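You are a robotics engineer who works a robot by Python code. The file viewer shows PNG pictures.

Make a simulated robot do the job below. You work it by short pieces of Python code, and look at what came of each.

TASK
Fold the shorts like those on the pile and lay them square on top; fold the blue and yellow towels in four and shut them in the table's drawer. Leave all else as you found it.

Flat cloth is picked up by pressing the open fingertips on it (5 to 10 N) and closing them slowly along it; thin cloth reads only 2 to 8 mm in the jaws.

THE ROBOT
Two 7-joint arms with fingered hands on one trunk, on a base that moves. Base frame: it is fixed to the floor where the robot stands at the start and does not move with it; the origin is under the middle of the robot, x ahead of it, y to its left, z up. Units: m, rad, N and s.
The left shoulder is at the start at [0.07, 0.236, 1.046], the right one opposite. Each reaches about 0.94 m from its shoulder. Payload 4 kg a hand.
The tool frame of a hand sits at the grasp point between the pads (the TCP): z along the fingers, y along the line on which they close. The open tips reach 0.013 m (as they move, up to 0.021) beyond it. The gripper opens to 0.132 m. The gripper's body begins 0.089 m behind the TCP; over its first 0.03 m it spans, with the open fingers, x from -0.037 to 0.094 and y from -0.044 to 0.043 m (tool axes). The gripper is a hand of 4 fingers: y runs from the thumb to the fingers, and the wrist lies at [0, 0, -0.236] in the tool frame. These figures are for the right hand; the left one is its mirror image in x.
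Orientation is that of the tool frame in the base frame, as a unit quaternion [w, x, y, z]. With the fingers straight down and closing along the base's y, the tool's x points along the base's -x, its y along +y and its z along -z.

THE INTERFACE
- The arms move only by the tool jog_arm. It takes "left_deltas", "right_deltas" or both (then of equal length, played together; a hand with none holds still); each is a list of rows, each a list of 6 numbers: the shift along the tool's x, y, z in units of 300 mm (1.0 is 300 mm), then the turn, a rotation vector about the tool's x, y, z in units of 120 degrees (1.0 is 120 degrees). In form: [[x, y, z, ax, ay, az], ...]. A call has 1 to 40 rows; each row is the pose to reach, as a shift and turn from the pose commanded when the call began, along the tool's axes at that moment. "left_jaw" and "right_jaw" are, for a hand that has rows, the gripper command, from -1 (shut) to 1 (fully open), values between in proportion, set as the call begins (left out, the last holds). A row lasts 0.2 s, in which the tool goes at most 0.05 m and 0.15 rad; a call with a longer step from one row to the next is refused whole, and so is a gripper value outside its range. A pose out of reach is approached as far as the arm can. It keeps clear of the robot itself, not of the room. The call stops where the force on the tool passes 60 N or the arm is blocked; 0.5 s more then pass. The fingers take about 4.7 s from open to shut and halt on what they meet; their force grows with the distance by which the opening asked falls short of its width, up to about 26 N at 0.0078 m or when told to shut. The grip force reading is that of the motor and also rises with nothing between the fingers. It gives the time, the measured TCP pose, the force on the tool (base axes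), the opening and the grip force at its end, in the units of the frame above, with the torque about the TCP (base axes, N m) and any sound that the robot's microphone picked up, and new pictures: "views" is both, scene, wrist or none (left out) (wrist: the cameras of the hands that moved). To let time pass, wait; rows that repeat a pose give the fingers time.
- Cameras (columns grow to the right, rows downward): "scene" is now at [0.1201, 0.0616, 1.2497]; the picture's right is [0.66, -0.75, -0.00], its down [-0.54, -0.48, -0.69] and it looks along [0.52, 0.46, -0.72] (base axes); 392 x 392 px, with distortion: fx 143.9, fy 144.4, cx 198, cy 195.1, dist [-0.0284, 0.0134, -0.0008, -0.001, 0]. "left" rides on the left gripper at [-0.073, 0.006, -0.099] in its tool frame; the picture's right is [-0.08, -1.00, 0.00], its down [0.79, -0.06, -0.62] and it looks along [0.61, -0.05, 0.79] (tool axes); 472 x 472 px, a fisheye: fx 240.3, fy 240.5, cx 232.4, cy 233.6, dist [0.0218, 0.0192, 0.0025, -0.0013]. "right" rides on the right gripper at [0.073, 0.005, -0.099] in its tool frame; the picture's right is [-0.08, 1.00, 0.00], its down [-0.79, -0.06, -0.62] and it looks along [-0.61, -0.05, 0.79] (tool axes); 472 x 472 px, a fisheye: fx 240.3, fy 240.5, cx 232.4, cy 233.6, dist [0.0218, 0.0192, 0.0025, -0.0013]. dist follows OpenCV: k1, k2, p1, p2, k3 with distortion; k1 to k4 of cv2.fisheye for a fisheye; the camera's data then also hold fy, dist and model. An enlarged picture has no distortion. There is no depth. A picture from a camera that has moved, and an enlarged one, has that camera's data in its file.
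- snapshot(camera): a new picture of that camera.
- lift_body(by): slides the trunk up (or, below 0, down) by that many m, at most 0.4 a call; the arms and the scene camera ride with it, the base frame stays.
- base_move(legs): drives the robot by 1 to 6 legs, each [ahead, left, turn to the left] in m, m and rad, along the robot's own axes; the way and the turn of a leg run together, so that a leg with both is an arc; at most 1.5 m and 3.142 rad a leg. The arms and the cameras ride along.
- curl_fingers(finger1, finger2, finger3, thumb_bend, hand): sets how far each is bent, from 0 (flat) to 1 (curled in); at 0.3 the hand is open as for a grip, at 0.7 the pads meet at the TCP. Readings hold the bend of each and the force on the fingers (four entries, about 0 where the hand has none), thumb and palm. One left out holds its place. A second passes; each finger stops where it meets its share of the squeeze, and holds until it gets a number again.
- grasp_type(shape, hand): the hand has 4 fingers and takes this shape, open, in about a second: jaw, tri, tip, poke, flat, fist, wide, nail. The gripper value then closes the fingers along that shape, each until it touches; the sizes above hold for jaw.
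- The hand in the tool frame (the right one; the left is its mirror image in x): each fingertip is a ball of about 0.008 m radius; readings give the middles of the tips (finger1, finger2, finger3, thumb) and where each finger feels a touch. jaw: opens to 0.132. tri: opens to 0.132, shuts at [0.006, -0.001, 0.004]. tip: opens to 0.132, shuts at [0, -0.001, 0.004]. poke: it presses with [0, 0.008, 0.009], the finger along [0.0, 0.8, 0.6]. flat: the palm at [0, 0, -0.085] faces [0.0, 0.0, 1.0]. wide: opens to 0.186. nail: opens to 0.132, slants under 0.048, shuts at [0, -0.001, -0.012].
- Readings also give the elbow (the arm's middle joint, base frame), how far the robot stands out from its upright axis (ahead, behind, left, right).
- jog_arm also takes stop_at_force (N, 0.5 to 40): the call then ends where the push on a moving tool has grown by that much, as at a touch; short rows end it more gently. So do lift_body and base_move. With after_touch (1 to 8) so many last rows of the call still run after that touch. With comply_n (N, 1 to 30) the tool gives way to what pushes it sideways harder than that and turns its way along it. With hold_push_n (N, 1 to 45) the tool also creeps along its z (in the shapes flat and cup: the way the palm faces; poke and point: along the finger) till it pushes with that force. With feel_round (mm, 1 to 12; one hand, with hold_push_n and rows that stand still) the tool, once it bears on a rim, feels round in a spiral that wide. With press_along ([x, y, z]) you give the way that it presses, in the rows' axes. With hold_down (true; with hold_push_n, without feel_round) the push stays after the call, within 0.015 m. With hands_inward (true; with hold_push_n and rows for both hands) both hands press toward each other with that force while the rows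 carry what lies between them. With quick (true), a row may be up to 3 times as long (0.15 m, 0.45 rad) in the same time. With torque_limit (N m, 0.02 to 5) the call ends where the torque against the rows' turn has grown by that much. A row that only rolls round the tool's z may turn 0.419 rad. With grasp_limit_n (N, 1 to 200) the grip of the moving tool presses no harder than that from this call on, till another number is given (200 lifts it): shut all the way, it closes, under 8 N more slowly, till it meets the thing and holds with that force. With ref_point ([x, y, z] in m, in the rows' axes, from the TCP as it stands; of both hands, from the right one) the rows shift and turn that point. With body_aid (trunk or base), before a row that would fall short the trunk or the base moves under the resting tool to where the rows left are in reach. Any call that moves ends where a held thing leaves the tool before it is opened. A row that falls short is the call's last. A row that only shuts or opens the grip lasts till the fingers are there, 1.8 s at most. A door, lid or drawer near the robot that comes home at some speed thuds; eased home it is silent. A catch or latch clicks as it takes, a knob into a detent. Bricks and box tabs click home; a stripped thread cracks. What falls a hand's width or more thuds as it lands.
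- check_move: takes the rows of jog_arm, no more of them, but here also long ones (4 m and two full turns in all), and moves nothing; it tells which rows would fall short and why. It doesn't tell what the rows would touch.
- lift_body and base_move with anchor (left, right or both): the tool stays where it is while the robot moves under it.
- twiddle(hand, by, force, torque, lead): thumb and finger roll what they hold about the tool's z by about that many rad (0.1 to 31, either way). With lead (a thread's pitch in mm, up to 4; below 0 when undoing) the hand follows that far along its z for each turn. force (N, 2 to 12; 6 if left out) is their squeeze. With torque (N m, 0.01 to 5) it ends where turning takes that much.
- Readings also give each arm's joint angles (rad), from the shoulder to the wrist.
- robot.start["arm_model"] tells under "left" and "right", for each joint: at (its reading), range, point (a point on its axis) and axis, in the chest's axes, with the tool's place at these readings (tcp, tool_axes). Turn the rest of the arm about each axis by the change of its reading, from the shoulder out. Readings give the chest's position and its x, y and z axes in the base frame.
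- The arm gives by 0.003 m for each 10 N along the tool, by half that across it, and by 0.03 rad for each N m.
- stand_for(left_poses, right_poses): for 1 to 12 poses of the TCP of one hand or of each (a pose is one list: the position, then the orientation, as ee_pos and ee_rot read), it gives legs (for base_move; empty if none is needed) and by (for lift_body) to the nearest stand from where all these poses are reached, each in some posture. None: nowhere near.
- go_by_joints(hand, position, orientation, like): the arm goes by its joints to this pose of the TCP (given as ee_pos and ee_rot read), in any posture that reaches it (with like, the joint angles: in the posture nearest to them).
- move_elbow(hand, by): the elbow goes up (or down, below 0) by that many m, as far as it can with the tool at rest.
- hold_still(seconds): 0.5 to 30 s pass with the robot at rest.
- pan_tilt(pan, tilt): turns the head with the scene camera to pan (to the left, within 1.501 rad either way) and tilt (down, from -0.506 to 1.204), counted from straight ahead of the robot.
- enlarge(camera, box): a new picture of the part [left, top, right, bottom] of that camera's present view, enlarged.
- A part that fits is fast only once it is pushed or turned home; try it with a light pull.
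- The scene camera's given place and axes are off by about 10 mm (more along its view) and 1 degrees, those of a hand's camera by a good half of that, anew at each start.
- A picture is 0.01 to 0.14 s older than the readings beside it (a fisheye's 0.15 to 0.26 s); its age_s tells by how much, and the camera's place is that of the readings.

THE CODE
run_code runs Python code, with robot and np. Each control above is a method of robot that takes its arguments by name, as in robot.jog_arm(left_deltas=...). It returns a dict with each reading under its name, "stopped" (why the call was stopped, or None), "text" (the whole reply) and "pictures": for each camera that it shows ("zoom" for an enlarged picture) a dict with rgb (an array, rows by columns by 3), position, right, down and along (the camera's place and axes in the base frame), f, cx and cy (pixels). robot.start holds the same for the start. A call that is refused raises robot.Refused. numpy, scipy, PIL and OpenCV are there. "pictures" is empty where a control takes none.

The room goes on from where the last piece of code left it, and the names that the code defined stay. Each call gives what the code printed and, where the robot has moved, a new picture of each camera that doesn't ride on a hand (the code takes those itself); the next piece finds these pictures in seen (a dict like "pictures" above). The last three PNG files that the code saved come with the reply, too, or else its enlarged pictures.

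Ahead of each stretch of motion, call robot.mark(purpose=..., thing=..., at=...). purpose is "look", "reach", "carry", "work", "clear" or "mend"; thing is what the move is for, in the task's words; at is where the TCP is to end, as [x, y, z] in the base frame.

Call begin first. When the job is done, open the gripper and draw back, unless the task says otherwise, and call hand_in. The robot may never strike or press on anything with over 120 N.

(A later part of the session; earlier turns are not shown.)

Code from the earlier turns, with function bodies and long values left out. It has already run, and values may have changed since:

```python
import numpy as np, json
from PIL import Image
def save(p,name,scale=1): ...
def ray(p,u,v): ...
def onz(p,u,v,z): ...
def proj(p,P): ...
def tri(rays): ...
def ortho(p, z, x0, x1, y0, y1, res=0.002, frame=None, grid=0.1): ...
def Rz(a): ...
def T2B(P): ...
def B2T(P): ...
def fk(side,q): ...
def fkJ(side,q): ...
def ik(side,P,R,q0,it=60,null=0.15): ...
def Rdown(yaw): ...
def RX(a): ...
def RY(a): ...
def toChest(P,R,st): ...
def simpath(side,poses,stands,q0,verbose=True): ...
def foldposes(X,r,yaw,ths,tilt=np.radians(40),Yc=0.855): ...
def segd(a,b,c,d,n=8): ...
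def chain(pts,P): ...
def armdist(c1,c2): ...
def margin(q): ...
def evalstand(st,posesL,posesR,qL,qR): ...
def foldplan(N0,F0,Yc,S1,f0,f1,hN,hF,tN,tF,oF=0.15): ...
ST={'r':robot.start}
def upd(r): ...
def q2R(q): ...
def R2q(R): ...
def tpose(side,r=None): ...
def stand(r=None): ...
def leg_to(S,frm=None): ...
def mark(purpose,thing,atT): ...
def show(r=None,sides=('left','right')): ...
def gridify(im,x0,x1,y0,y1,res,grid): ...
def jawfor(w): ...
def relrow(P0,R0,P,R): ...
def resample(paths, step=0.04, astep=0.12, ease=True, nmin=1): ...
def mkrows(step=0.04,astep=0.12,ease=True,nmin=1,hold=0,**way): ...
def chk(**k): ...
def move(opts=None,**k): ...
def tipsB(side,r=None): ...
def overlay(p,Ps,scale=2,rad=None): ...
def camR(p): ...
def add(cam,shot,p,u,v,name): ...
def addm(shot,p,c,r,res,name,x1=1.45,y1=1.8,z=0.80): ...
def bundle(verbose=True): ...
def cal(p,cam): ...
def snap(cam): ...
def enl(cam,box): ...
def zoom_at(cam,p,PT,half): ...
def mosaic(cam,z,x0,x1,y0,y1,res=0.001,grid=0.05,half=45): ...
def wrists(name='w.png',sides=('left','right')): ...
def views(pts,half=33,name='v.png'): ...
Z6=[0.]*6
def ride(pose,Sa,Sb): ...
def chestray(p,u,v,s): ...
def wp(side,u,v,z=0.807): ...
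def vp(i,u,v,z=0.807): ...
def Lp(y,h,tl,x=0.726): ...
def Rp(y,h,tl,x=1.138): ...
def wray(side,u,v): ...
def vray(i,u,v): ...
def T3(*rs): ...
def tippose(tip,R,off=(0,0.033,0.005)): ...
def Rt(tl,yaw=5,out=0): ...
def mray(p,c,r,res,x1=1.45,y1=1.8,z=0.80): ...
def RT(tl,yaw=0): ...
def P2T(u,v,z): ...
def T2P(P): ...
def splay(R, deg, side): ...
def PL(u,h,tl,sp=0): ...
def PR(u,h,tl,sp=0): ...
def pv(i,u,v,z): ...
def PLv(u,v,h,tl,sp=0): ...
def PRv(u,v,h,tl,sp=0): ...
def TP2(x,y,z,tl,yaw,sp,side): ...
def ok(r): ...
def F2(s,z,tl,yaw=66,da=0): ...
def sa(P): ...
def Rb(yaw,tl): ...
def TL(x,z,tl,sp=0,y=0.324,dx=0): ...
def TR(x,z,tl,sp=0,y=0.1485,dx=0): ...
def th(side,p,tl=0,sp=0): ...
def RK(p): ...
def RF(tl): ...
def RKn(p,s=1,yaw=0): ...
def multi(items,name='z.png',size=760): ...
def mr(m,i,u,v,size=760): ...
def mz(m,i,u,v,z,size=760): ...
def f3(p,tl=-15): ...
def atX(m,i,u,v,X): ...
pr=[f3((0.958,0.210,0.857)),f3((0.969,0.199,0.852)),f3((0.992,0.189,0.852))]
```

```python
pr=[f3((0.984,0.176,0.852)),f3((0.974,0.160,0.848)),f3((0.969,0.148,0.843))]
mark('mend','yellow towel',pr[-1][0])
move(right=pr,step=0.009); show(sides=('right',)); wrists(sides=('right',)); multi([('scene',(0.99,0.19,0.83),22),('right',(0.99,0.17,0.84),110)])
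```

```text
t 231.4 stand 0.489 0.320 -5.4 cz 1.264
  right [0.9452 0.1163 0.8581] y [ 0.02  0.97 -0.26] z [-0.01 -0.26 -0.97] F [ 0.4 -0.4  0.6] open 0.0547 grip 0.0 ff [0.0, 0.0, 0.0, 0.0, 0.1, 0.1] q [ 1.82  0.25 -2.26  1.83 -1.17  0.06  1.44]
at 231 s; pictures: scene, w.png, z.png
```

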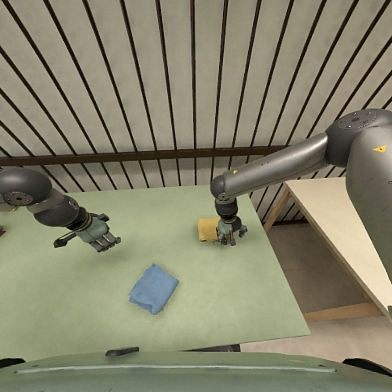

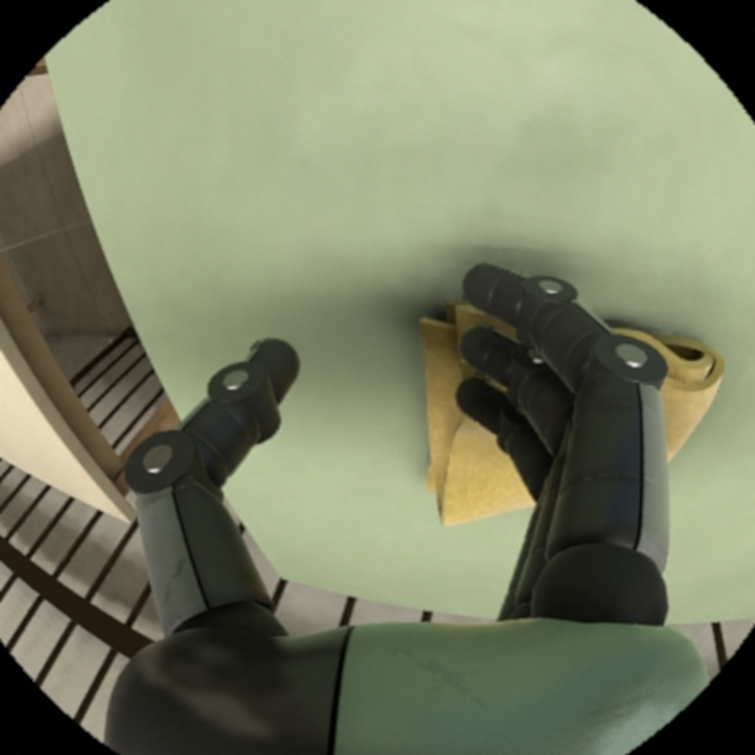

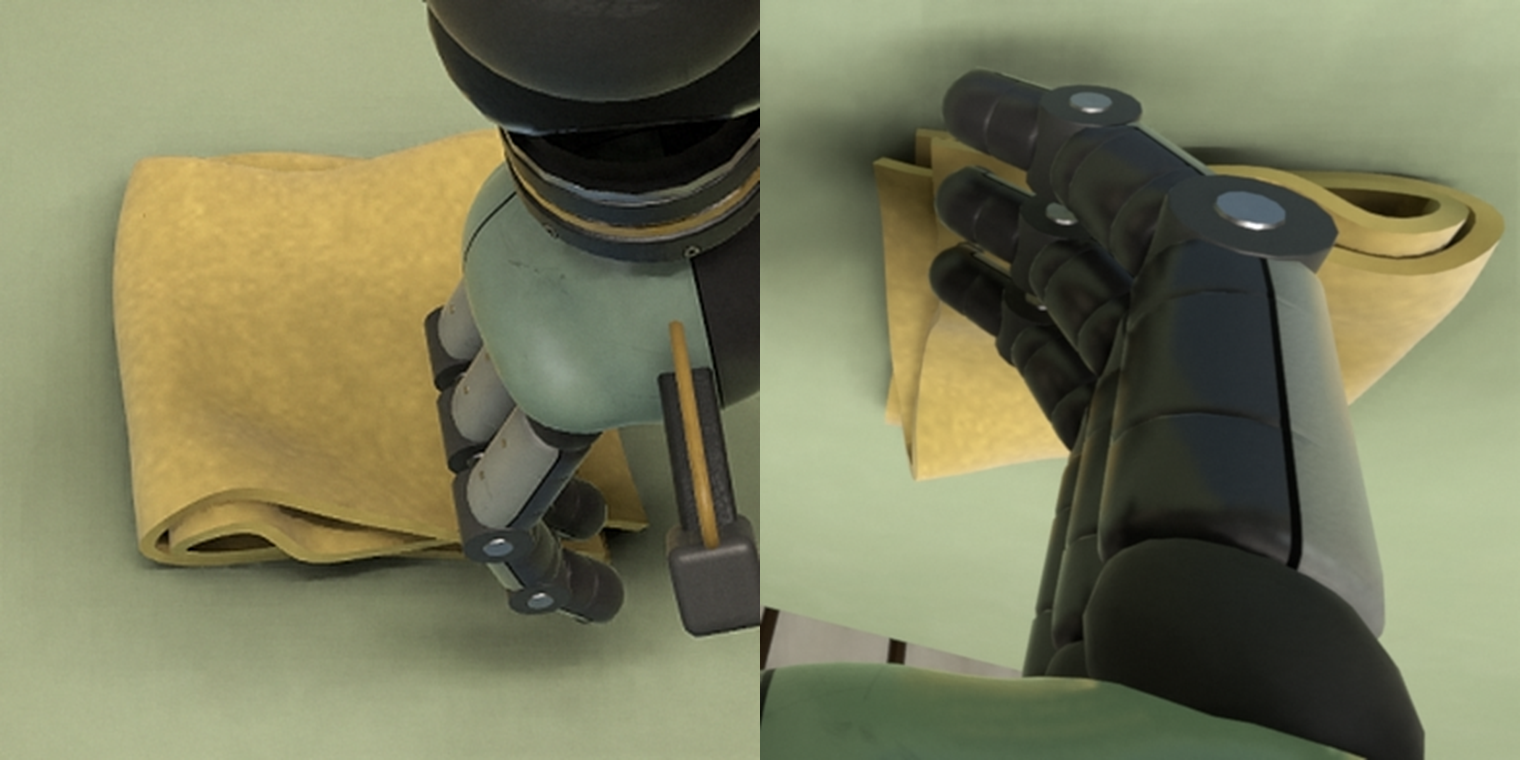

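```python
qR=np.array(ST['r']['right_joint angles']); qL=np.array(ST['r']['left_joint angles'])
res=[]
for bx in (-0.05,0.03,0.11):
  for cz in (1.18,1.26,1.32):
    for yaw in (0,15,30):
      for q0 in (np.array([1.65,0.5,-2.1,1.9,-1.0,-0.3,-0.3]),np.array([0.4,0.5,-1.2,1.6,0.3,-0.6,-1.5])):
        ps=[((0.70,0.13,0.83),RT(0,0)),((0.60,0.13,0.86),RT(30,yaw)),((0.54,0.13,0.82),RT(55,yaw)),((0.58,0.13,0.812),RT(55,yaw)),((0.52,0.13,0.83),RT(45,yaw)),((0.55,0.13,0.78),RT(35,yaw)),((0.50,0.13,0.69),RT(35,yaw)),((0.48,0.13,0.8),RT(25,yaw))]
        o=simpath('right',ps,[(bx,0.25,0,cz)]*len(ps),q0,False)
        errs=[x[1]+0.2*x[2] for x in o]; mg=min(margin(x[0]) for x in o[1:])
        res.append((round(float(mg),2),round(max(errs[1:]),3),round(errs[0],3),bx,cz,yaw,q0[0],o[3][0].round(2),o[6][0].round(2)))
res.sort(key=lambda x:(x[1]>0.003,-x[0]))
for x in res[:30]: print(*x)
print(robot.start['text'][:3000])
```

```text
0.61 0.0 0.299 -0.05 1.32 30 1.65 [ 0.75  0.77 -1.49  1.58  0.06 -0.39 -2.  ] [ 0.68  0.65 -1.5   1.45 -0.21 -0.5  -1.91]
0.53 0.0 0.299 -0.05 1.32 15 1.65 [ 0.73  0.7  -1.53  1.62  0.23 -0.69 -1.94] [ 0.62  0.61 -1.46  1.48 -0.14 -0.72 -1.77]
0.48 0.0 0.291 -0.05 1.26 30 1.65 [ 0.79  0.85 -1.42  1.75 -0.07 -0.48 -1.95] [ 0.7   0.74 -1.41  1.64 -0.35 -0.6  -1.85]
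0.48 0.0 0.0 0.03 1.32 30 1.65 [ 0.62  0.88 -1.51  1.81  0.21 -0.48 -2.12] [ 0.56  0.76 -1.53  1.67 -0.06 -0.62 -2.  ]
0.48 0.0 0.0 0.03 1.32 30 0.4 [ 0.62  0.88 -1.51  1.81  0.21 -0.48 -2.12] [ 0.56  0.76 -1.53  1.67 -0.06 -0.62 -2.  ]
0.46 0.0 0.0 0.03 1.32 15 1.65 [ 0.62  0.78 -1.6   1.82  0.48 -0.77 -2.13] [ 0.51  0.7  -1.53  1.68  0.07 -0.83 -1.88]
0.43 0.0 0.299 -0.05 1.32 0 1.65 [ 0.75  0.58 -1.62  1.59  0.42 -0.98 -1.88] [ 0.6   0.54 -1.45  1.46 -0.09 -0.93 -1.61]
0.4 0.0 0.291 -0.05 1.26 15 1.65 [ 0.78  0.77 -1.47  1.79  0.11 -0.79 -1.89] [ 0.65  0.68 -1.38  1.67 -0.3  -0.83 -1.69]
0.39 0.0 0.223 -0.05 1.18 30 1.65 [ 0.86  0.92 -1.29  1.91 -0.29 -0.56 -1.81] [ 0.77  0.81 -1.31  1.84 -0.6  -0.68 -1.67]
0.39 0.0 0.0 0.03 1.32 15 0.4 [ 0.62  0.78 -1.6   1.82  0.48 -0.77 -2.13] [ 0.51  0.7  -1.53  1.68  0.07 -0.83 -1.88]
0.37 0.0 0.0 0.03 1.32 0 0.4 [ 0.69  0.62 -1.77  1.77  0.83 -1.05 -2.16] [ 0.51  0.62 -1.56  1.66  0.18 -1.03 -1.73]
0.33 0.0 0.223 -0.05 1.18 15 1.65 [ 0.86  0.84 -1.34  1.96 -0.19 -0.9  -1.71] [ 0.76  0.75 -1.3   1.86 -0.63 -0.91 -1.42]
0.33 0.0 0.0 0.03 1.26 30 1.65 [ 0.65  0.96 -1.42  1.97  0.09 -0.58 -2.07] [ 0.57  0.84 -1.43  1.86 -0.2  -0.72 -1.93]
0.33 0.0 0.0 0.03 1.26 30 0.4 [ 0.65  0.96 -1.42  1.97  0.09 -0.58 -2.07] [ 0.57  0.84 -1.43  1.86 -0.2  -0.72 -1.93]
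0.33 0.0 0.0 0.11 1.32 15 1.65 [ 0.46  0.81 -1.65  1.97  0.8  -0.77 -2.4 ] [ 0.41  0.75 -1.65  1.82  0.39 -0.89 -2.07]
0.33 0.0 0.0 0.11 1.32 15 0.4 [ 0.46  0.81 -1.65  1.97  0.8  -0.77 -2.4 ] [ 0.41  0.75 -1.65  1.82  0.39 -0.89 -2.07]
0.32 0.0 0.0 0.11 1.32 30 1.65 [ 0.47  0.95 -1.55  1.98  0.42 -0.53 -2.3 ] [ 0.43  0.83 -1.6   1.82  0.17 -0.7  -2.14]
0.32 0.0 0.0 0.11 1.32 30 0.4 [ 0.47  0.95 -1.55  1.98  0.42 -0.53 -2.3 ] [ 0.43  0.83 -1.6   1.82  0.17 -0.7  -2.14]
0.31 0.0 0.291 -0.05 1.26 0 1.65 [ 0.85  0.66 -1.61  1.77  0.28 -1.09 -1.8 ] [ 0.64  0.61 -1.38  1.65 -0.28 -1.04 -1.49]
0.31 0.0 0.0 0.03 1.26 15 1.65 [ 0.68  0.85 -1.57  2.    0.4  -0.88 -2.1 ] [ 0.55  0.78 -1.47  1.87 -0.07 -0.94 -1.8 ]
0.31 0.0 0.0 0.03 1.26 15 0.4 [ 0.68  0.85 -1.57  2.    0.4  -0.88 -2.1 ] [ 0.55  0.78 -1.47  1.87 -0.07 -0.94 -1.8 ]
0.21 0.0 0.223 -0.05 1.18 0 1.65 [ 1.03  0.73 -1.54  1.94 -0.27 -1.21 -1.34] [ 0.53  0.61 -1.02  1.85 -0.66 -1.2  -1.39]
0.21 0.0 0.0 -0.05 1.18 0 0.4 [ 0.94  0.73 -1.45  1.94 -0.17 -1.21 -1.5 ] [ 0.53  0.61 -1.02  1.85 -0.66 -1.2  -1.39]
0.21 0.0 0.0 0.03 1.26 0 1.65 [ 1.44  0.49 -2.36  1.98 -0.14 -1.31 -0.76] [ 0.61  0.7  -1.56  1.86 -0.02 -1.16 -1.56]
0.21 0.0 0.0 0.03 1.26 0 0.4 [ 1.44  0.49 -2.36  1.98 -0.14 -1.31 -0.76] [ 0.61  0.7  -1.56  1.86 -0.02 -1.16 -1.56]
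0.19 0.0 0.0 0.11 1.26 0 1.65 [ 1.26  0.47 -2.14  2.11 -1.02 -1.55 -0.05] [ 0.77  0.69 -2.02  1.99  0.44 -1.27 -1.65]
0.19 0.0 0.0 0.11 1.26 0 0.4 [ 1.26  0.47 -2.14  2.11 -1.02 -1.55 -0.05] [ 0.77  0.69 -2.02  1.99  0.44 -1.27 -1.65]
0.18 0.0 0.0 0.03 1.18 30 1.65 [ 0.7   1.03 -1.27  2.15 -0.17 -0.68 -1.9 ] [ 0.62  0.91 -1.3   2.07 -0.49 -0.82 -1.72]
0.18 0.0 0.0 0.03 1.18 30 0.4 [ 0.7   1.03 -1.27  2.15 -0.17 -0.68 -1.9 ] [ 0.62  0.91 -1.3   2.07 -0.49 -0.82 -1.72]
0.17 0.0 0.0 0.03 1.18 15 1.65 [ 0.77  0.94 -1.44  2.19  0.1  -1.03 -1.9 ] [ 0.65  0.85 -1.37  2.08 -0.48 -1.06 -1.47]
time: 0.0
left_ee_pos: [0.3439, 0.4383, 0.8972]
left_ee_rot: [-0.001, -0.002, 1.0, -0.003]
left_force: [0.0, 0.0, 0.0]
left_torque: [0.0, 0.0, 0.0]
left_opening: 0.1319
left_grasp_force: 0.0
left_shape: jaw
left_bend: [0.3, 0.3, 0.3, 0.3]
left_finger forces: [0.1, 0.1, 0.0, 0.0, 0.0, 0.0]
left_fingertips: [[-0.022, 0.0738, 0.0051], [-0.0002, 0.0738, 0.0045], [0.0231, 0.0737, 0.0056], [-0.0001, -0.0759, 0.0042]]
left_joint angles: [0.164, 2.398, -0.19, 2.257, -1.002, 0.627, -2.417]
left_elbow: [0.059, 0.475, 1.3001]
right_ee_pos: [0.5271, 0.0626, 0.8714]
right_ee_rot: [0.001, 0.001, 1.0, 0.0]
right_force: [0.0, 0.0, 0.0]
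right_torque: [0.0, 0.0, 0.0]
right_opening: 0.1319
right_grasp_force: 0.1
right_shape: jaw
right_bend: [0.3, 0.3, 0.3, 0.3]
right_finger forces: [0.0, 0.0, 0.0, 0.1, 0.1, 0.0]
right_fingertips: [[0.0234, 0.0737, 0.0048], [-0.0003, 0.0744, 0.0048], [-0.0228, 0.0744, 0.005], [0.0002, -0.0748, 0.0045]]
right_joint angles: [2.168, -0.068, -2.007, 1.403, -1.199, 0.661, 1.466]
right_elbow: [0.3621, -0.184, 1.229]
trunk travel left (down, up): [-0.525, 0.415]
robot x, y, heading: [0.0033, 0.0005, 0.001]
stands out: [0.58, 0.29, 0.56, 0.3]
chest position: [0.0017, 0.0012, 1.0482]
chest axes: [[1.0, 0.0, -0.0015], [0.0, 1.0, -0.0011], [0.0015, 0.0011, 1.0]]
head pan, tilt: [0.724, 0.801]
at 231 s; pictures: none, as the robot has not moved
```

```python
im=mosaic('scene',0.82,0.56,1.14,0.02,0.60,res=0.0006,grid=0.05,half=33)
(im if isinstance(im,Image.Image) else Image.fromarray(im)).save('m.png')
multi([('scene',(0.785,0.445,0.82),32),('left',(0.80,0.45,0.82),90)])
```

```text
at 231 s; pictures: m.png, z.png
```

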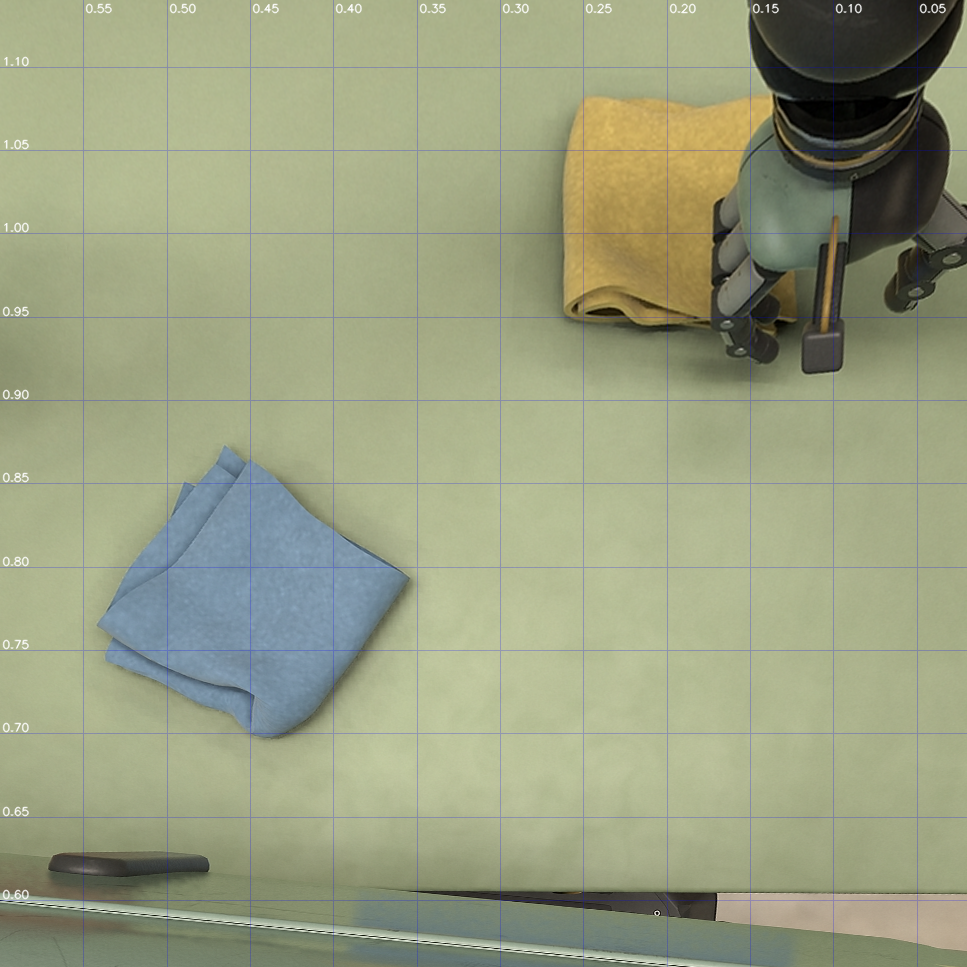

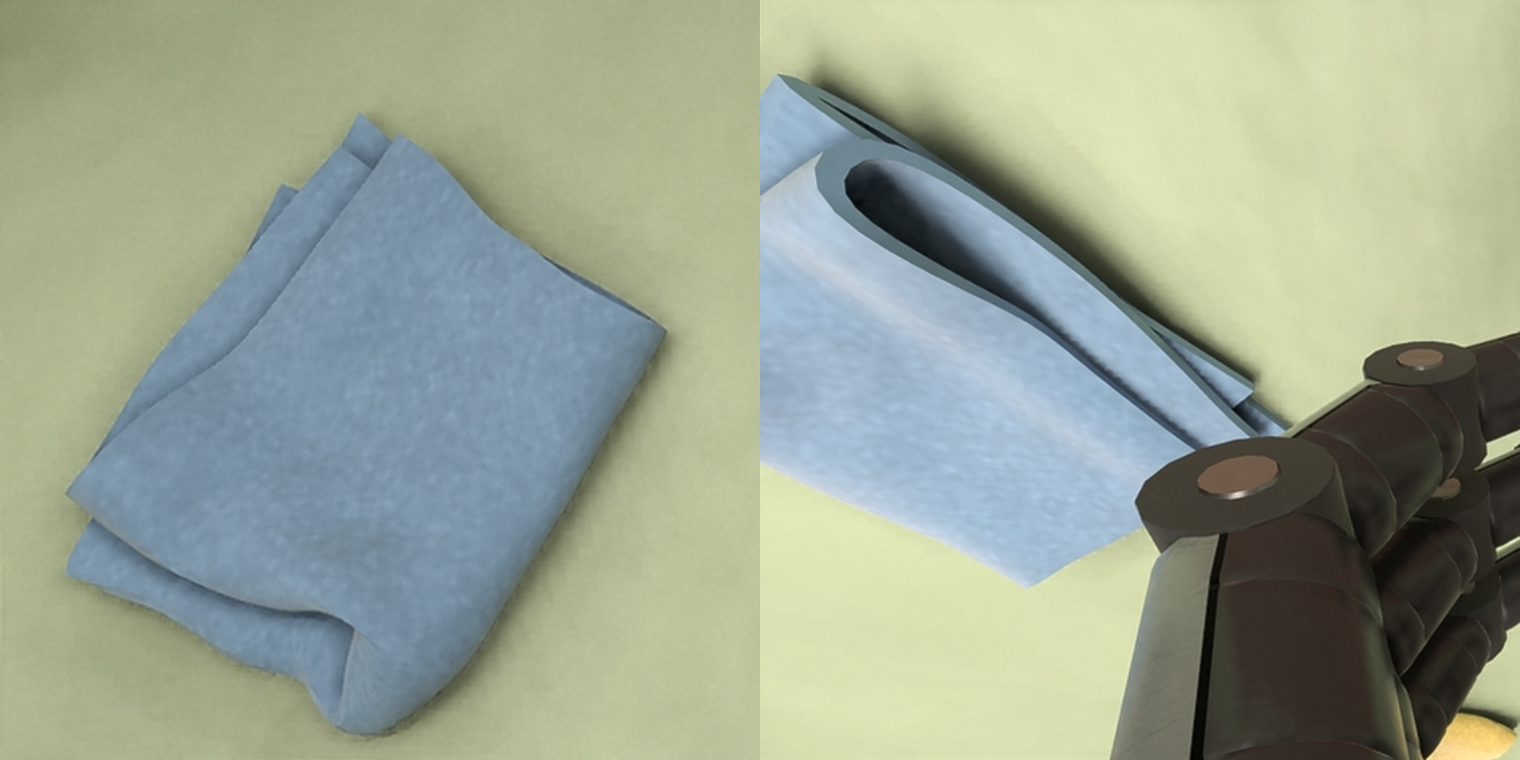

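```python
pr=[((0.955,0.128,0.878),RF(-10)),((0.995,0.165,0.878),RF(-3)),((1.027,0.180,0.862),RF(0)),((1.029,0.181,0.838),RF(0))]
c=chk(right=pr,step=0.025)
if 'every row' in c['text']:
    mark('reach','yellow towel',(1.029,0.181,0.831))
    ok(move(right=pr,step=0.025))
    r=ok(upd(robot.jog_arm(right_deltas=[Z6]*6,hold_push_n=4))); show(sides=('right',)); wrists(sides=('right',)); views([(1.0,0.2,0.83)],half=28)
S0=stand(); S1=(0.10,0.225,np.radians(-2),S0[3])
print(leg_to(S1[:3]), ride(tpose('right'),S0,S1)[0], ride(tpose('left'),S0,S1)[0])
```

```text
every row is in reach
right fingertips at the last pose, as now bent (base frame): [[0.878, 0.539, 0.832], [0.9, 0.545, 0.833], [0.922, 0.552, 0.832], [0.922, 0.477, 0.834]]
t 235.0 stand 0.489 0.320 -5.4 cz 1.264
  right [1.0291 0.1806 0.834 ] y [ 0.03  1.   -0.01] z [ 0.   -0.01 -1.  ] F [0.8 0.6 1.8] open 0.0549 grip 0.0 ff [0.0, 0.0, 0.0, 0.0, 0.0, 0.1] q [ 1.72  0.23 -2.2   1.51 -0.98  0.18  1.22]
[-0.3819550528753529, -0.1196562073933796, 0.05968728984701332] [0.64761945 0.11841922 0.834     ] [0.53220194 0.53665611 0.9548    ]
at 235 s; pictures: scene, w.png, v.png
```

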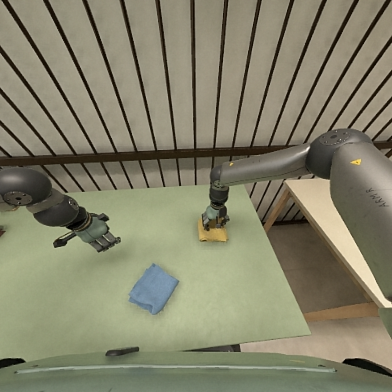

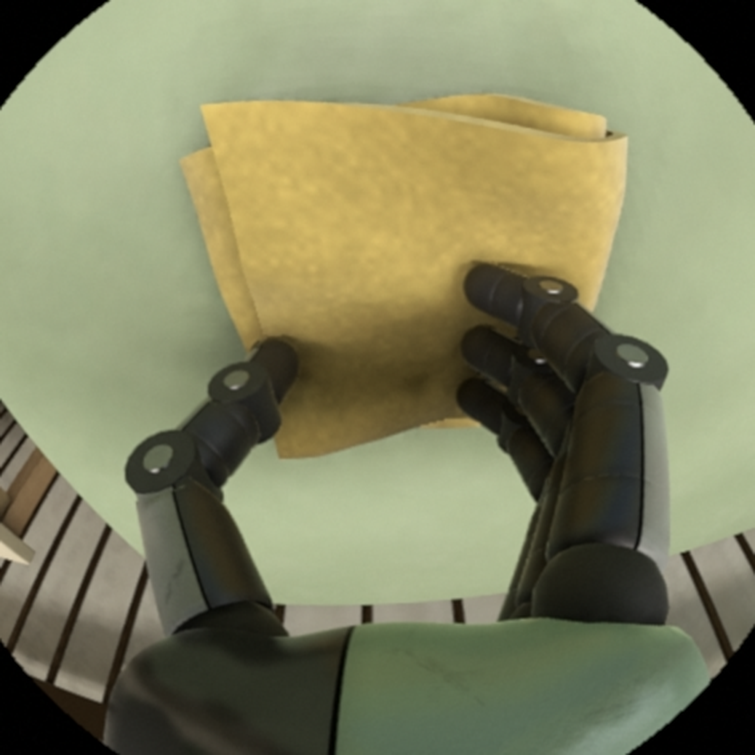

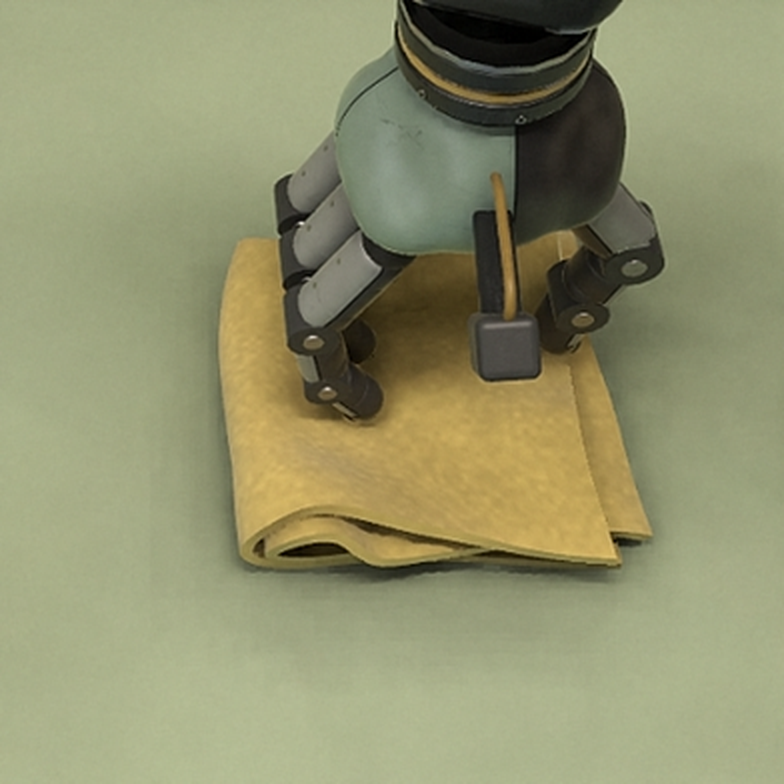

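```python
mark('carry','yellow towel',(0.66,0.135,0.833))
r=ok(upd(robot.jog_arm(right_deltas=[Z6]*3,hold_push_n=4,hold_down=True))); show(sides=('right',))
r=upd(robot.base_move(legs=[leg_to((0.112,0.24,np.radians(-2)))])); print(r['text'][:200]); show(); wrists(sides=('right',)); views([(0.64,0.15,0.81),(0.78,0.44,0.82)],half=33)
```

```text
t 236.1 stand 0.489 0.320 -5.4 cz 1.264
  right [1.0291 0.1808 0.8327] y [ 0.03  1.   -0.  ] z [ 0. -0. -1.] F [0.9 0.7 3.1] open 0.0545 grip 0.0 ff [0.1, 0.1, 0.1, 0.0, 0.0, 0.0] q [ 1.72  0.23 -2.2   1.5  -0.98  0.18  1.22]
time: 250.7
left_ee_pos: [0.3237, 0.7007, 0.9548]
left_ee_rot: [-0.086, 0.94, -0.314, 0.099]
left_force: [0.0, -0.1, -0.1]
left_torque: [0.02, 0.01, -0.01]
left_opening: 0.0454
left_grasp_force: 0.1
l
t 250.7 stand 0.107 0.244 -2.1 cz 1.263
  left [0.5381 0.5534 0.9548] y [-0.8  -0.55 -0.22] z [ 0.26  0.01 -0.97] F [-0.  -0.1 -0.1] open 0.0454 grip 0.1 ff [0.1, 0.0, 0.0, 0.0, 0.0, 0.0] q [ 2.04  1.25 -2.12  2.39 -1.3  -0.22  0.14]
  right [0.6528 0.1349 0.8324] y [-0.03  1.   -0.01] z [ 0.   -0.01 -1.  ] F [-0.5 -0.3  3.5] open 0.0549 grip 0.0 ff [0.1, 0.0, 0.0, 0.0, 0.0, 0.0] q [ 1.72  0.23 -2.2   1.5  -0.98  0.18  1.22]
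at 251 s; pictures: scene, w.png, v.png
```

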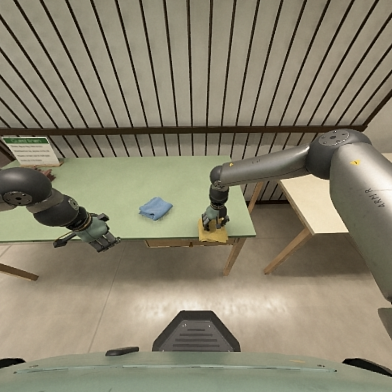

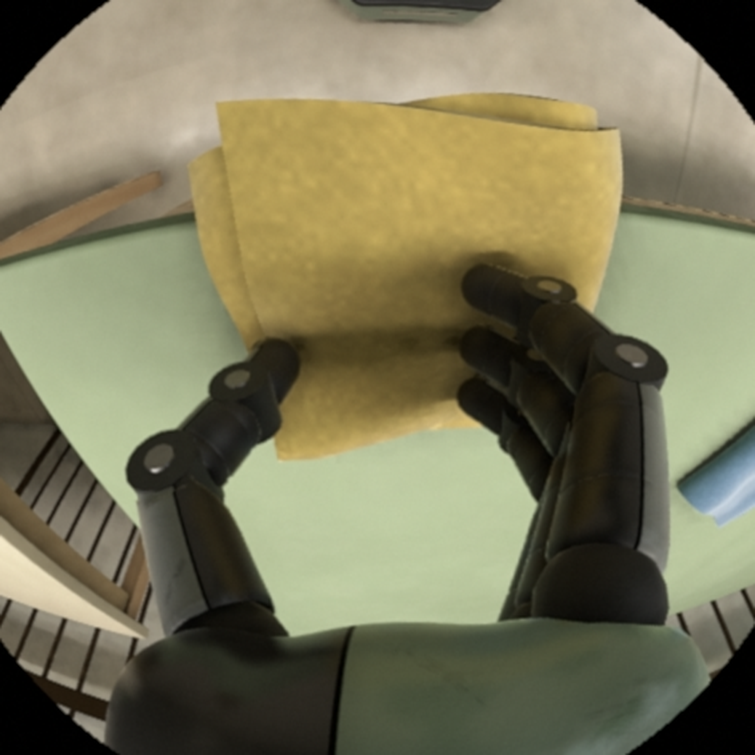

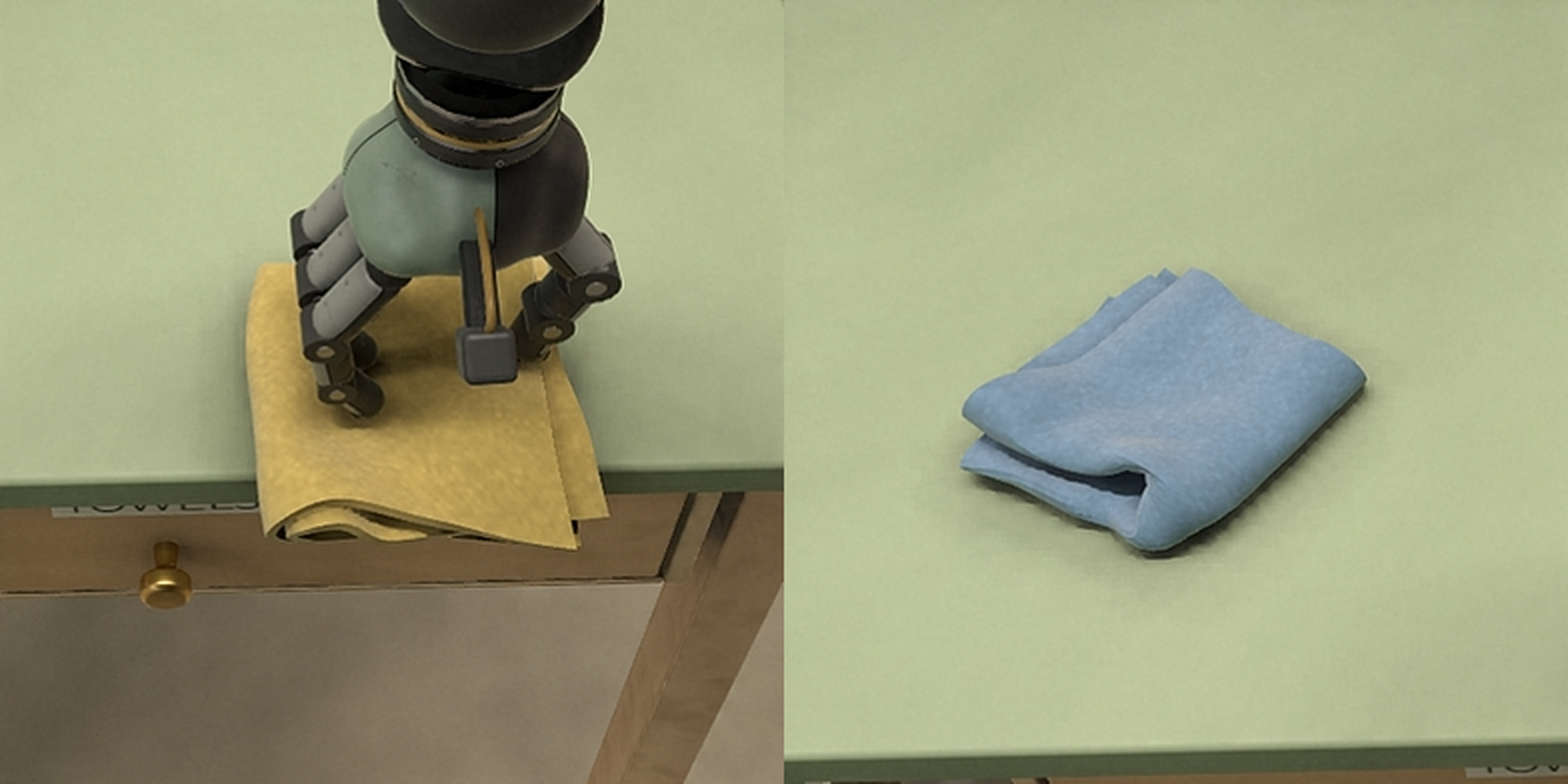

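```python
print('edge scene',vp(0,20,484,0.803),vp(0,240,479,0.803),vp(0,620,469,0.803),vp(0,770,466,0.803),vp(1,800,757,0.803),vp(1,1550,740,0.803))
print('edge wrist',wp('right',185,221,0.803),wp('right',630,208,0.803),wp('right',740,228,0.803))
print('yellow corners', T3(wray('right',217,102),vray(0,576,549)),T3(wray('right',190,163),vray(0,608,518)),T3(wray('right',619,130),vray(0,267,530)))
print('inner bulge',wp('right',500,94,0.81),vp(0,395,541,0.81))
def vX(i,u,v,X): 
    o,d=vray(i,u,v); o=B2T(o);d=B2T(d); return (o+d*(X-o[0])/d[0]).round(3)
print('knob root',vX(0,167,548,0.622),'head',vX(0,166,588,0.602),vX(0,166,588,0.595), 'w',vX(0,139,588,0.6),vX(0,193,588,0.6))
print('drawer right',vX(0,690,497,0.622),vX(0,662,577,0.622),'bottom',vX(0,10,594,0.622))
for n,(u,v,z) in dict(a=(1366,377,.818),b=(1160,552,.812),c=(961,466,.81),d=(962,412,.83),e=(1190,269,.82),f=(1270,460,.818)).items(): print(n,vp(1,u,v,z))
wrists(sides=('left',))
```

```text
edge scene [0.604 0.311 0.803] [0.604 0.219 0.803] [0.604 0.06  0.803] [ 0.604 -0.003  0.803] [0.606 0.572 0.803] [0.605 0.263 0.803]
edge wrist [0.606 0.066 0.803] [0.605 0.233 0.803] [0.606 0.299 0.803]
yellow corners (array([0.5675, 0.086 , 0.8055]), [0.0011, 0.0011]) (array([0.5868, 0.0672, 0.793 ]), [0.0007, 0.0007]) (array([0.5752, 0.2105, 0.8181]), [0.0022, 0.0022])
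inner bulge [0.57  0.175 0.81 ] [0.571 0.158 0.81 ]
knob root [0.622 0.253 0.707] head [0.602 0.253 0.708] [0.595 0.253 0.723] w [0.6   0.265 0.713] [0.6   0.241 0.711]
drawer right [0.622 0.015 0.742] [0.622 0.014 0.663] bottom [0.622 0.33  0.663]
a [0.792 0.355 0.818]
b [0.697 0.439 0.812]
c [0.749 0.541 0.81 ]
d [0.766 0.539 0.83 ]
e [0.866 0.451 0.82 ]
f [0.743 0.395 0.818]
at 251 s; pictures: w.png
```

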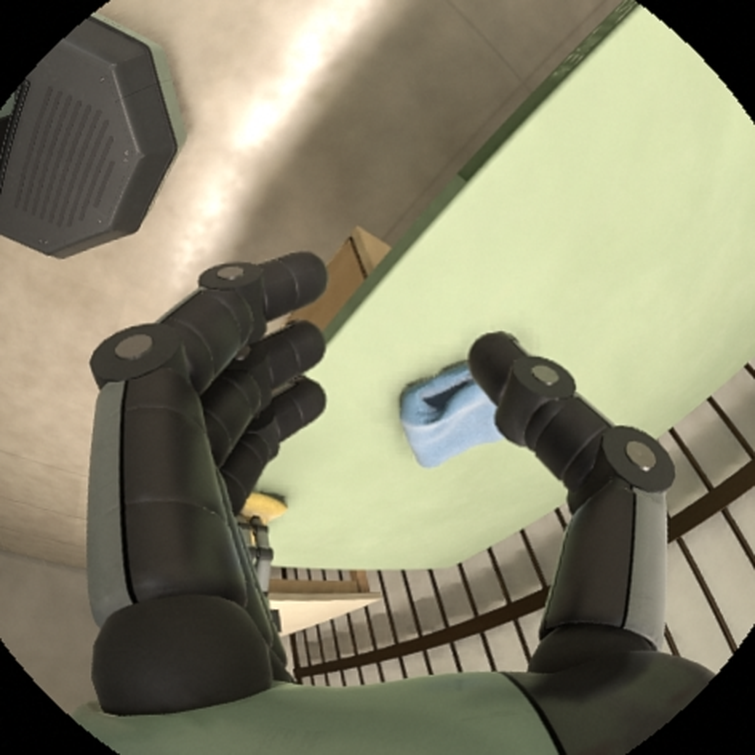

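```python
YB=-41.5
pl=[((0.64,0.53,0.945),RY(-0.15)@Rdown(np.radians(250))),((0.74,0.48,0.905),RY(-0.05)@Rdown(np.radians(295))),((0.788,0.459,0.868),Rdown(np.radians(YB))),((0.791,0.457,0.838),Rdown(np.radians(YB)))]
drag=[((0.72,0.41,0.833),Rdown(np.radians(-66))),((0.641,0.36,0.833),Rdown(np.radians(-90)))]
c=chk(left=pl+drag,step=0.04,astep=0.14)
if 'every row' in c['text']:
    mark('reach','blue towel',(0.791,0.457,0.833))
    ok(move(left=pl,step=0.04,astep=0.14))
    r=ok(upd(robot.jog_arm(left_deltas=[Z6]*7,hold_push_n=4))); show(); wrists(sides=('left',)); views([(0.78,0.44,0.82)],half=25)
```

```text
every row is in reach
left fingertips at the last pose, as now bent (base frame): [[0.472, 0.517, 0.828], [0.494, 0.523, 0.828], [0.516, 0.532, 0.828], [0.473, 0.583, 0.829]]
t 256.7 stand 0.107 0.244 -2.1 cz 1.263
  left [0.7906 0.457  0.832 ] y [ 0.75 -0.67  0.  ] z [-0. -0. -1.] F [-0.4 -0.6  2.6] open 0.0448 grip 0.0 ff [0.0, 0.0, 0.1, 0.0, 0.1, 0.1] q [ 1.51  0.3  -1.99  0.77 -1.22  0.27  1.41]
  right [0.6526 0.1344 0.8326] y [-0.03  1.   -0.  ] z [ 0. -0. -1.] F [0.4 0.6 2.7] open 0.0549 grip 0.1 ff [0.0, 0.1, 0.0, 0.0, 0.0, 0.0] q [ 1.72  0.23 -2.2   1.51 -0.98  0.17  1.22]
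at 257 s; pictures: scene, w.png, v.png
```

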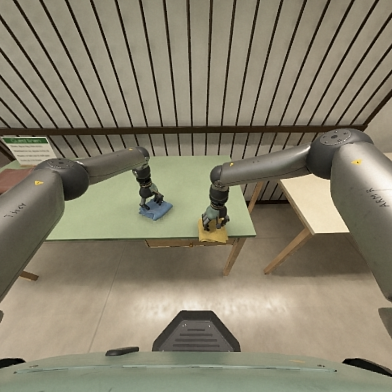

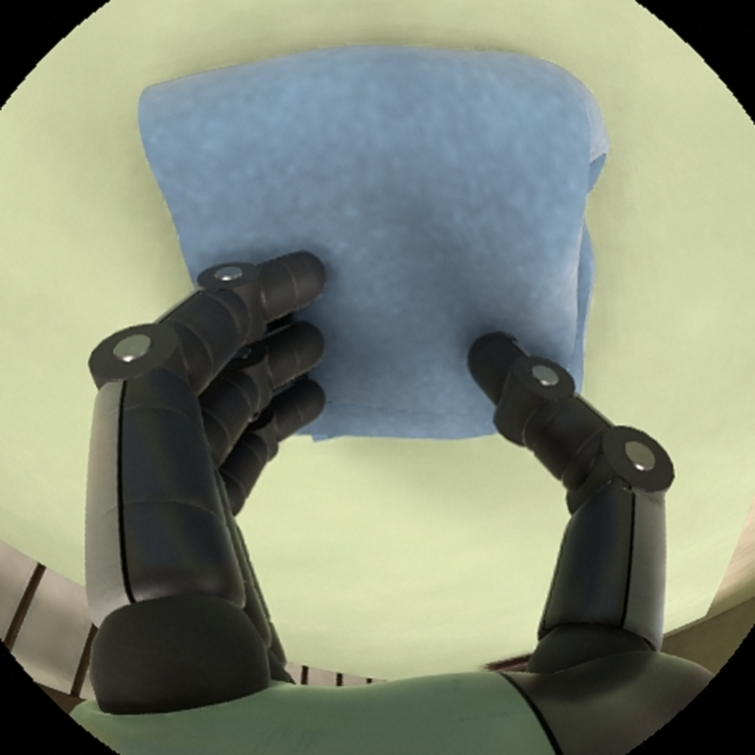

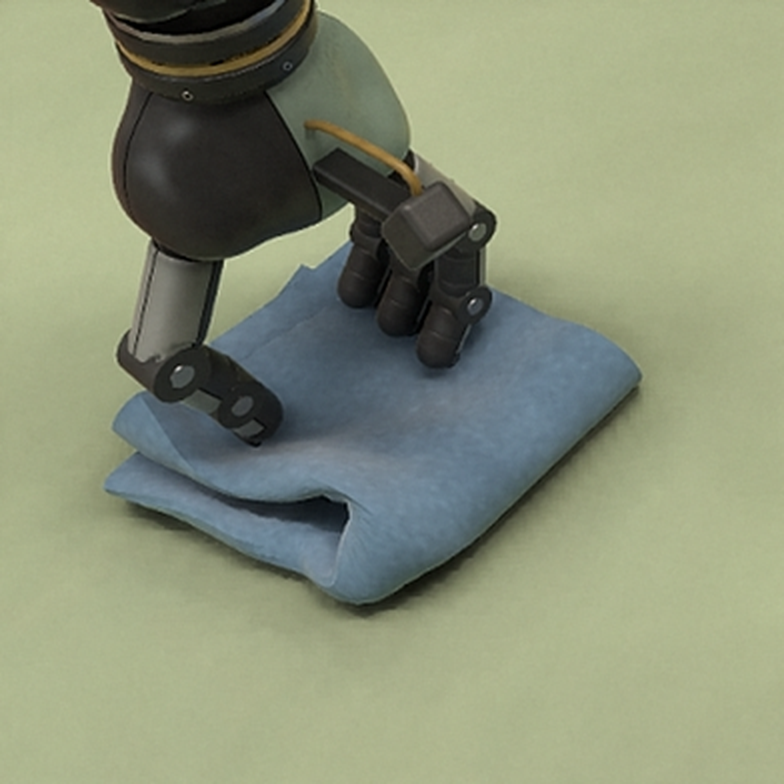

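```python
P0,R0=tpose('left')
for u,v in [(145,92),(250,62),(370,46),(520,55),(590,95)]:
    p=wp('left',u,v,0.82); print(p,(R0.T@(p-P0)).round(3))
Pr,Rr0=tpose('right')
dl=[((0.725,0.408,P0[2]),Rdown(np.radians(-68))),((0.641,0.36,P0[2]),Rdown(np.radians(-90)))]
dr=[(Pr+[-0.005,0,0],Rr0),(Pr+[-0.010,0,0],Rr0)]
mark('carry','blue towel',dl[-1][0])
r=move(left=dl,right=dr,step=0.016,astep=0.08,opts=dict(hold_push_n=4)); show(); wrists(); views([(0.62,0.37,0.81),(0.62,0.15,0.81)],half=28)
```

```text
[0.795 0.35  0.82 ] [-0.077  0.075  0.012]
[0.769 0.366 0.82 ] [-0.082  0.045  0.012]
[0.744 0.383 0.82 ] [-0.086  0.015  0.012]
[0.713 0.406 0.82 ] [-0.09  -0.024  0.012]
[0.701 0.424 0.82 ] [-0.084 -0.045  0.012]
t 260.0 stand 0.107 0.244 -2.1 cz 1.263
  left [0.6413 0.3596 0.8318] y [ 0.01 -1.   -0.  ] z [ 0.  0. -1.] F [1.6 0.8 3.6] open 0.0456 grip 0.2 ff [0.0, 0.0, 0.0, 0.1, 0.0, 0.1] q [ 1.57  0.45 -1.95  1.61 -1.19 -0.01  1.19]
  right [0.644  0.1346 0.8318] y [-0.03  1.   -0.  ] z [ 0. -0. -1.] F [1.2 0.  4. ] open 0.0547 grip 0.0 ff [0.0, 0.0, 0.0, 0.0, 0.0, 0.0] q [ 1.72  0.24 -2.2   1.55 -0.99  0.15  1.24]
at 260 s; pictures: scene, w.png, v.png
```

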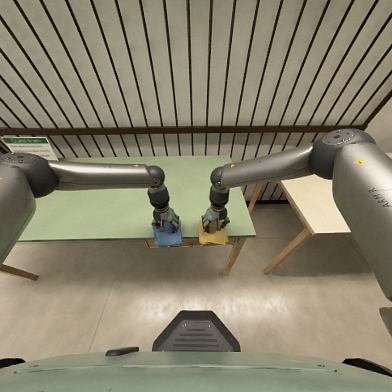

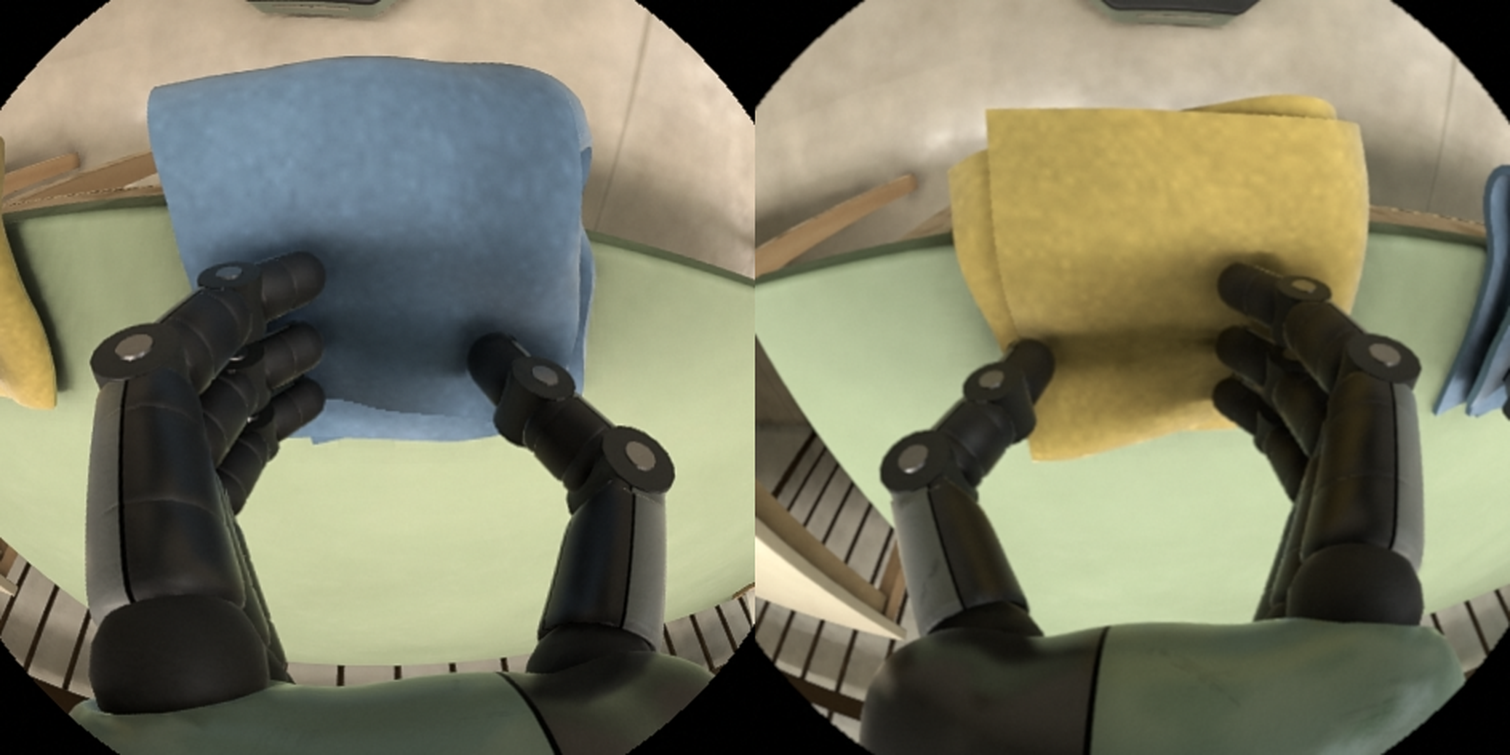

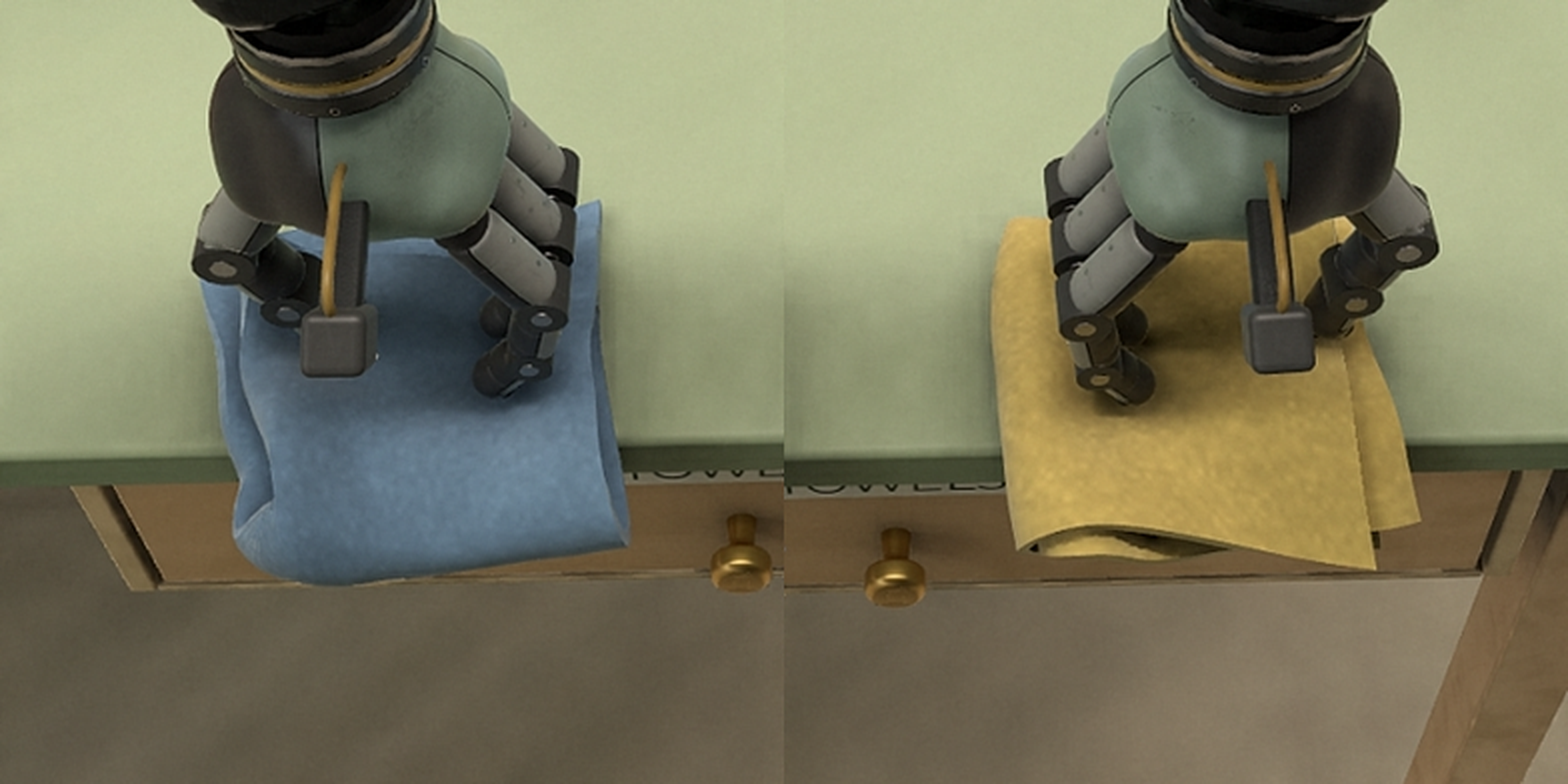

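```python
def RKr(p,yaw): return Rz(np.radians(yaw))@RY(-np.radians(p))@Rdown(np.pi/2)
KN=np.array([0.609,0.253,0.708])
for p,yw in [(55,20),(60,15),(65,20),(55,10)]:
    R=RKr(p,yw); z=R[:,2]
    path=[((0.635,0.137,0.868),RKr(4,2)),((0.56,0.15,0.885),RKr(20,8)),((0.50,0.18,0.86),RKr(35,yw*0.7)),((0.51,0.22,0.79),RKr(p-4,yw)),(KN-0.045*z,R),(KN,R),(KN+[-0.14,0,0],R),(KN+[-0.28,0,0],R)]
    print(p,yw); c=chk(right=path,step=0.045,astep=0.14)
```

```text
55 20
right hand would fall short: row 9, 10, 11, 12, 13, 14 (row 9: joint 3 at its end (1 is at the shoulder); short by 0.023 m and 0.017 rad; another posture of the arm reaches the last pose; with body_aid the robot looks for a place from which the rows are in reach)
right fingertips at the last pose, as now bent (base frame): [[0.195, 0.367, 0.686], [0.205, 0.376, 0.704], [0.215, 0.385, 0.723], [0.251, 0.32, 0.705]]
60 15
right hand would fall short: row 8, 9, 10, 11, 12, 13 (row 8: joint 2, 3, 5 at its end (1 is at the shoulder); short by 0.026 m and 0.122 rad; another posture of the arm reaches the last pose; with body_aid the robot looks for a place from which the rows are in reach)
right fingertips at the last pose, as now bent (base frame): [[0.199, 0.371, 0.685], [0.208, 0.377, 0.705], [0.217, 0.385, 0.725], [0.248, 0.318, 0.705]]
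65 20
right hand would fall short: row 8, 9, 10, 11, 12, 13, 14, 15, 19, 20 (row 8: joint 3, 5 at its end (1 is at the shoulder); short by 0.011 m and 0.07 rad; no clear posture reaches the last pose from here; it does with the base 0.0 m ahead and 0.1 to the left; it does with the tool turned by [-0.175, 0.087, -0.175] rad about the base axes; with body_aid the robot looks for a place from which the rows are in reach)
right fingertips at the last pose, as now bent (base frame): [[0.198, 0.37, 0.684], [0.206, 0.376, 0.705], [0.213, 0.383, 0.726], [0.251, 0.32, 0.706]]
55 10
right hand would fall short: row 8 (row 8: joint 2, 3, 5 at its end (1 is at the shoulder); short by 0.024 m and 0.087 rad; another posture of the arm reaches the last pose; with body_aid the robot looks for a place from which the rows are in reach)
right fingertips at the last pose, as now bent (base frame): [[0.199, 0.372, 0.686], [0.211, 0.379, 0.704], [0.222, 0.386, 0.723], [0.246, 0.316, 0.705]]
at 260 s; pictures: scene
```

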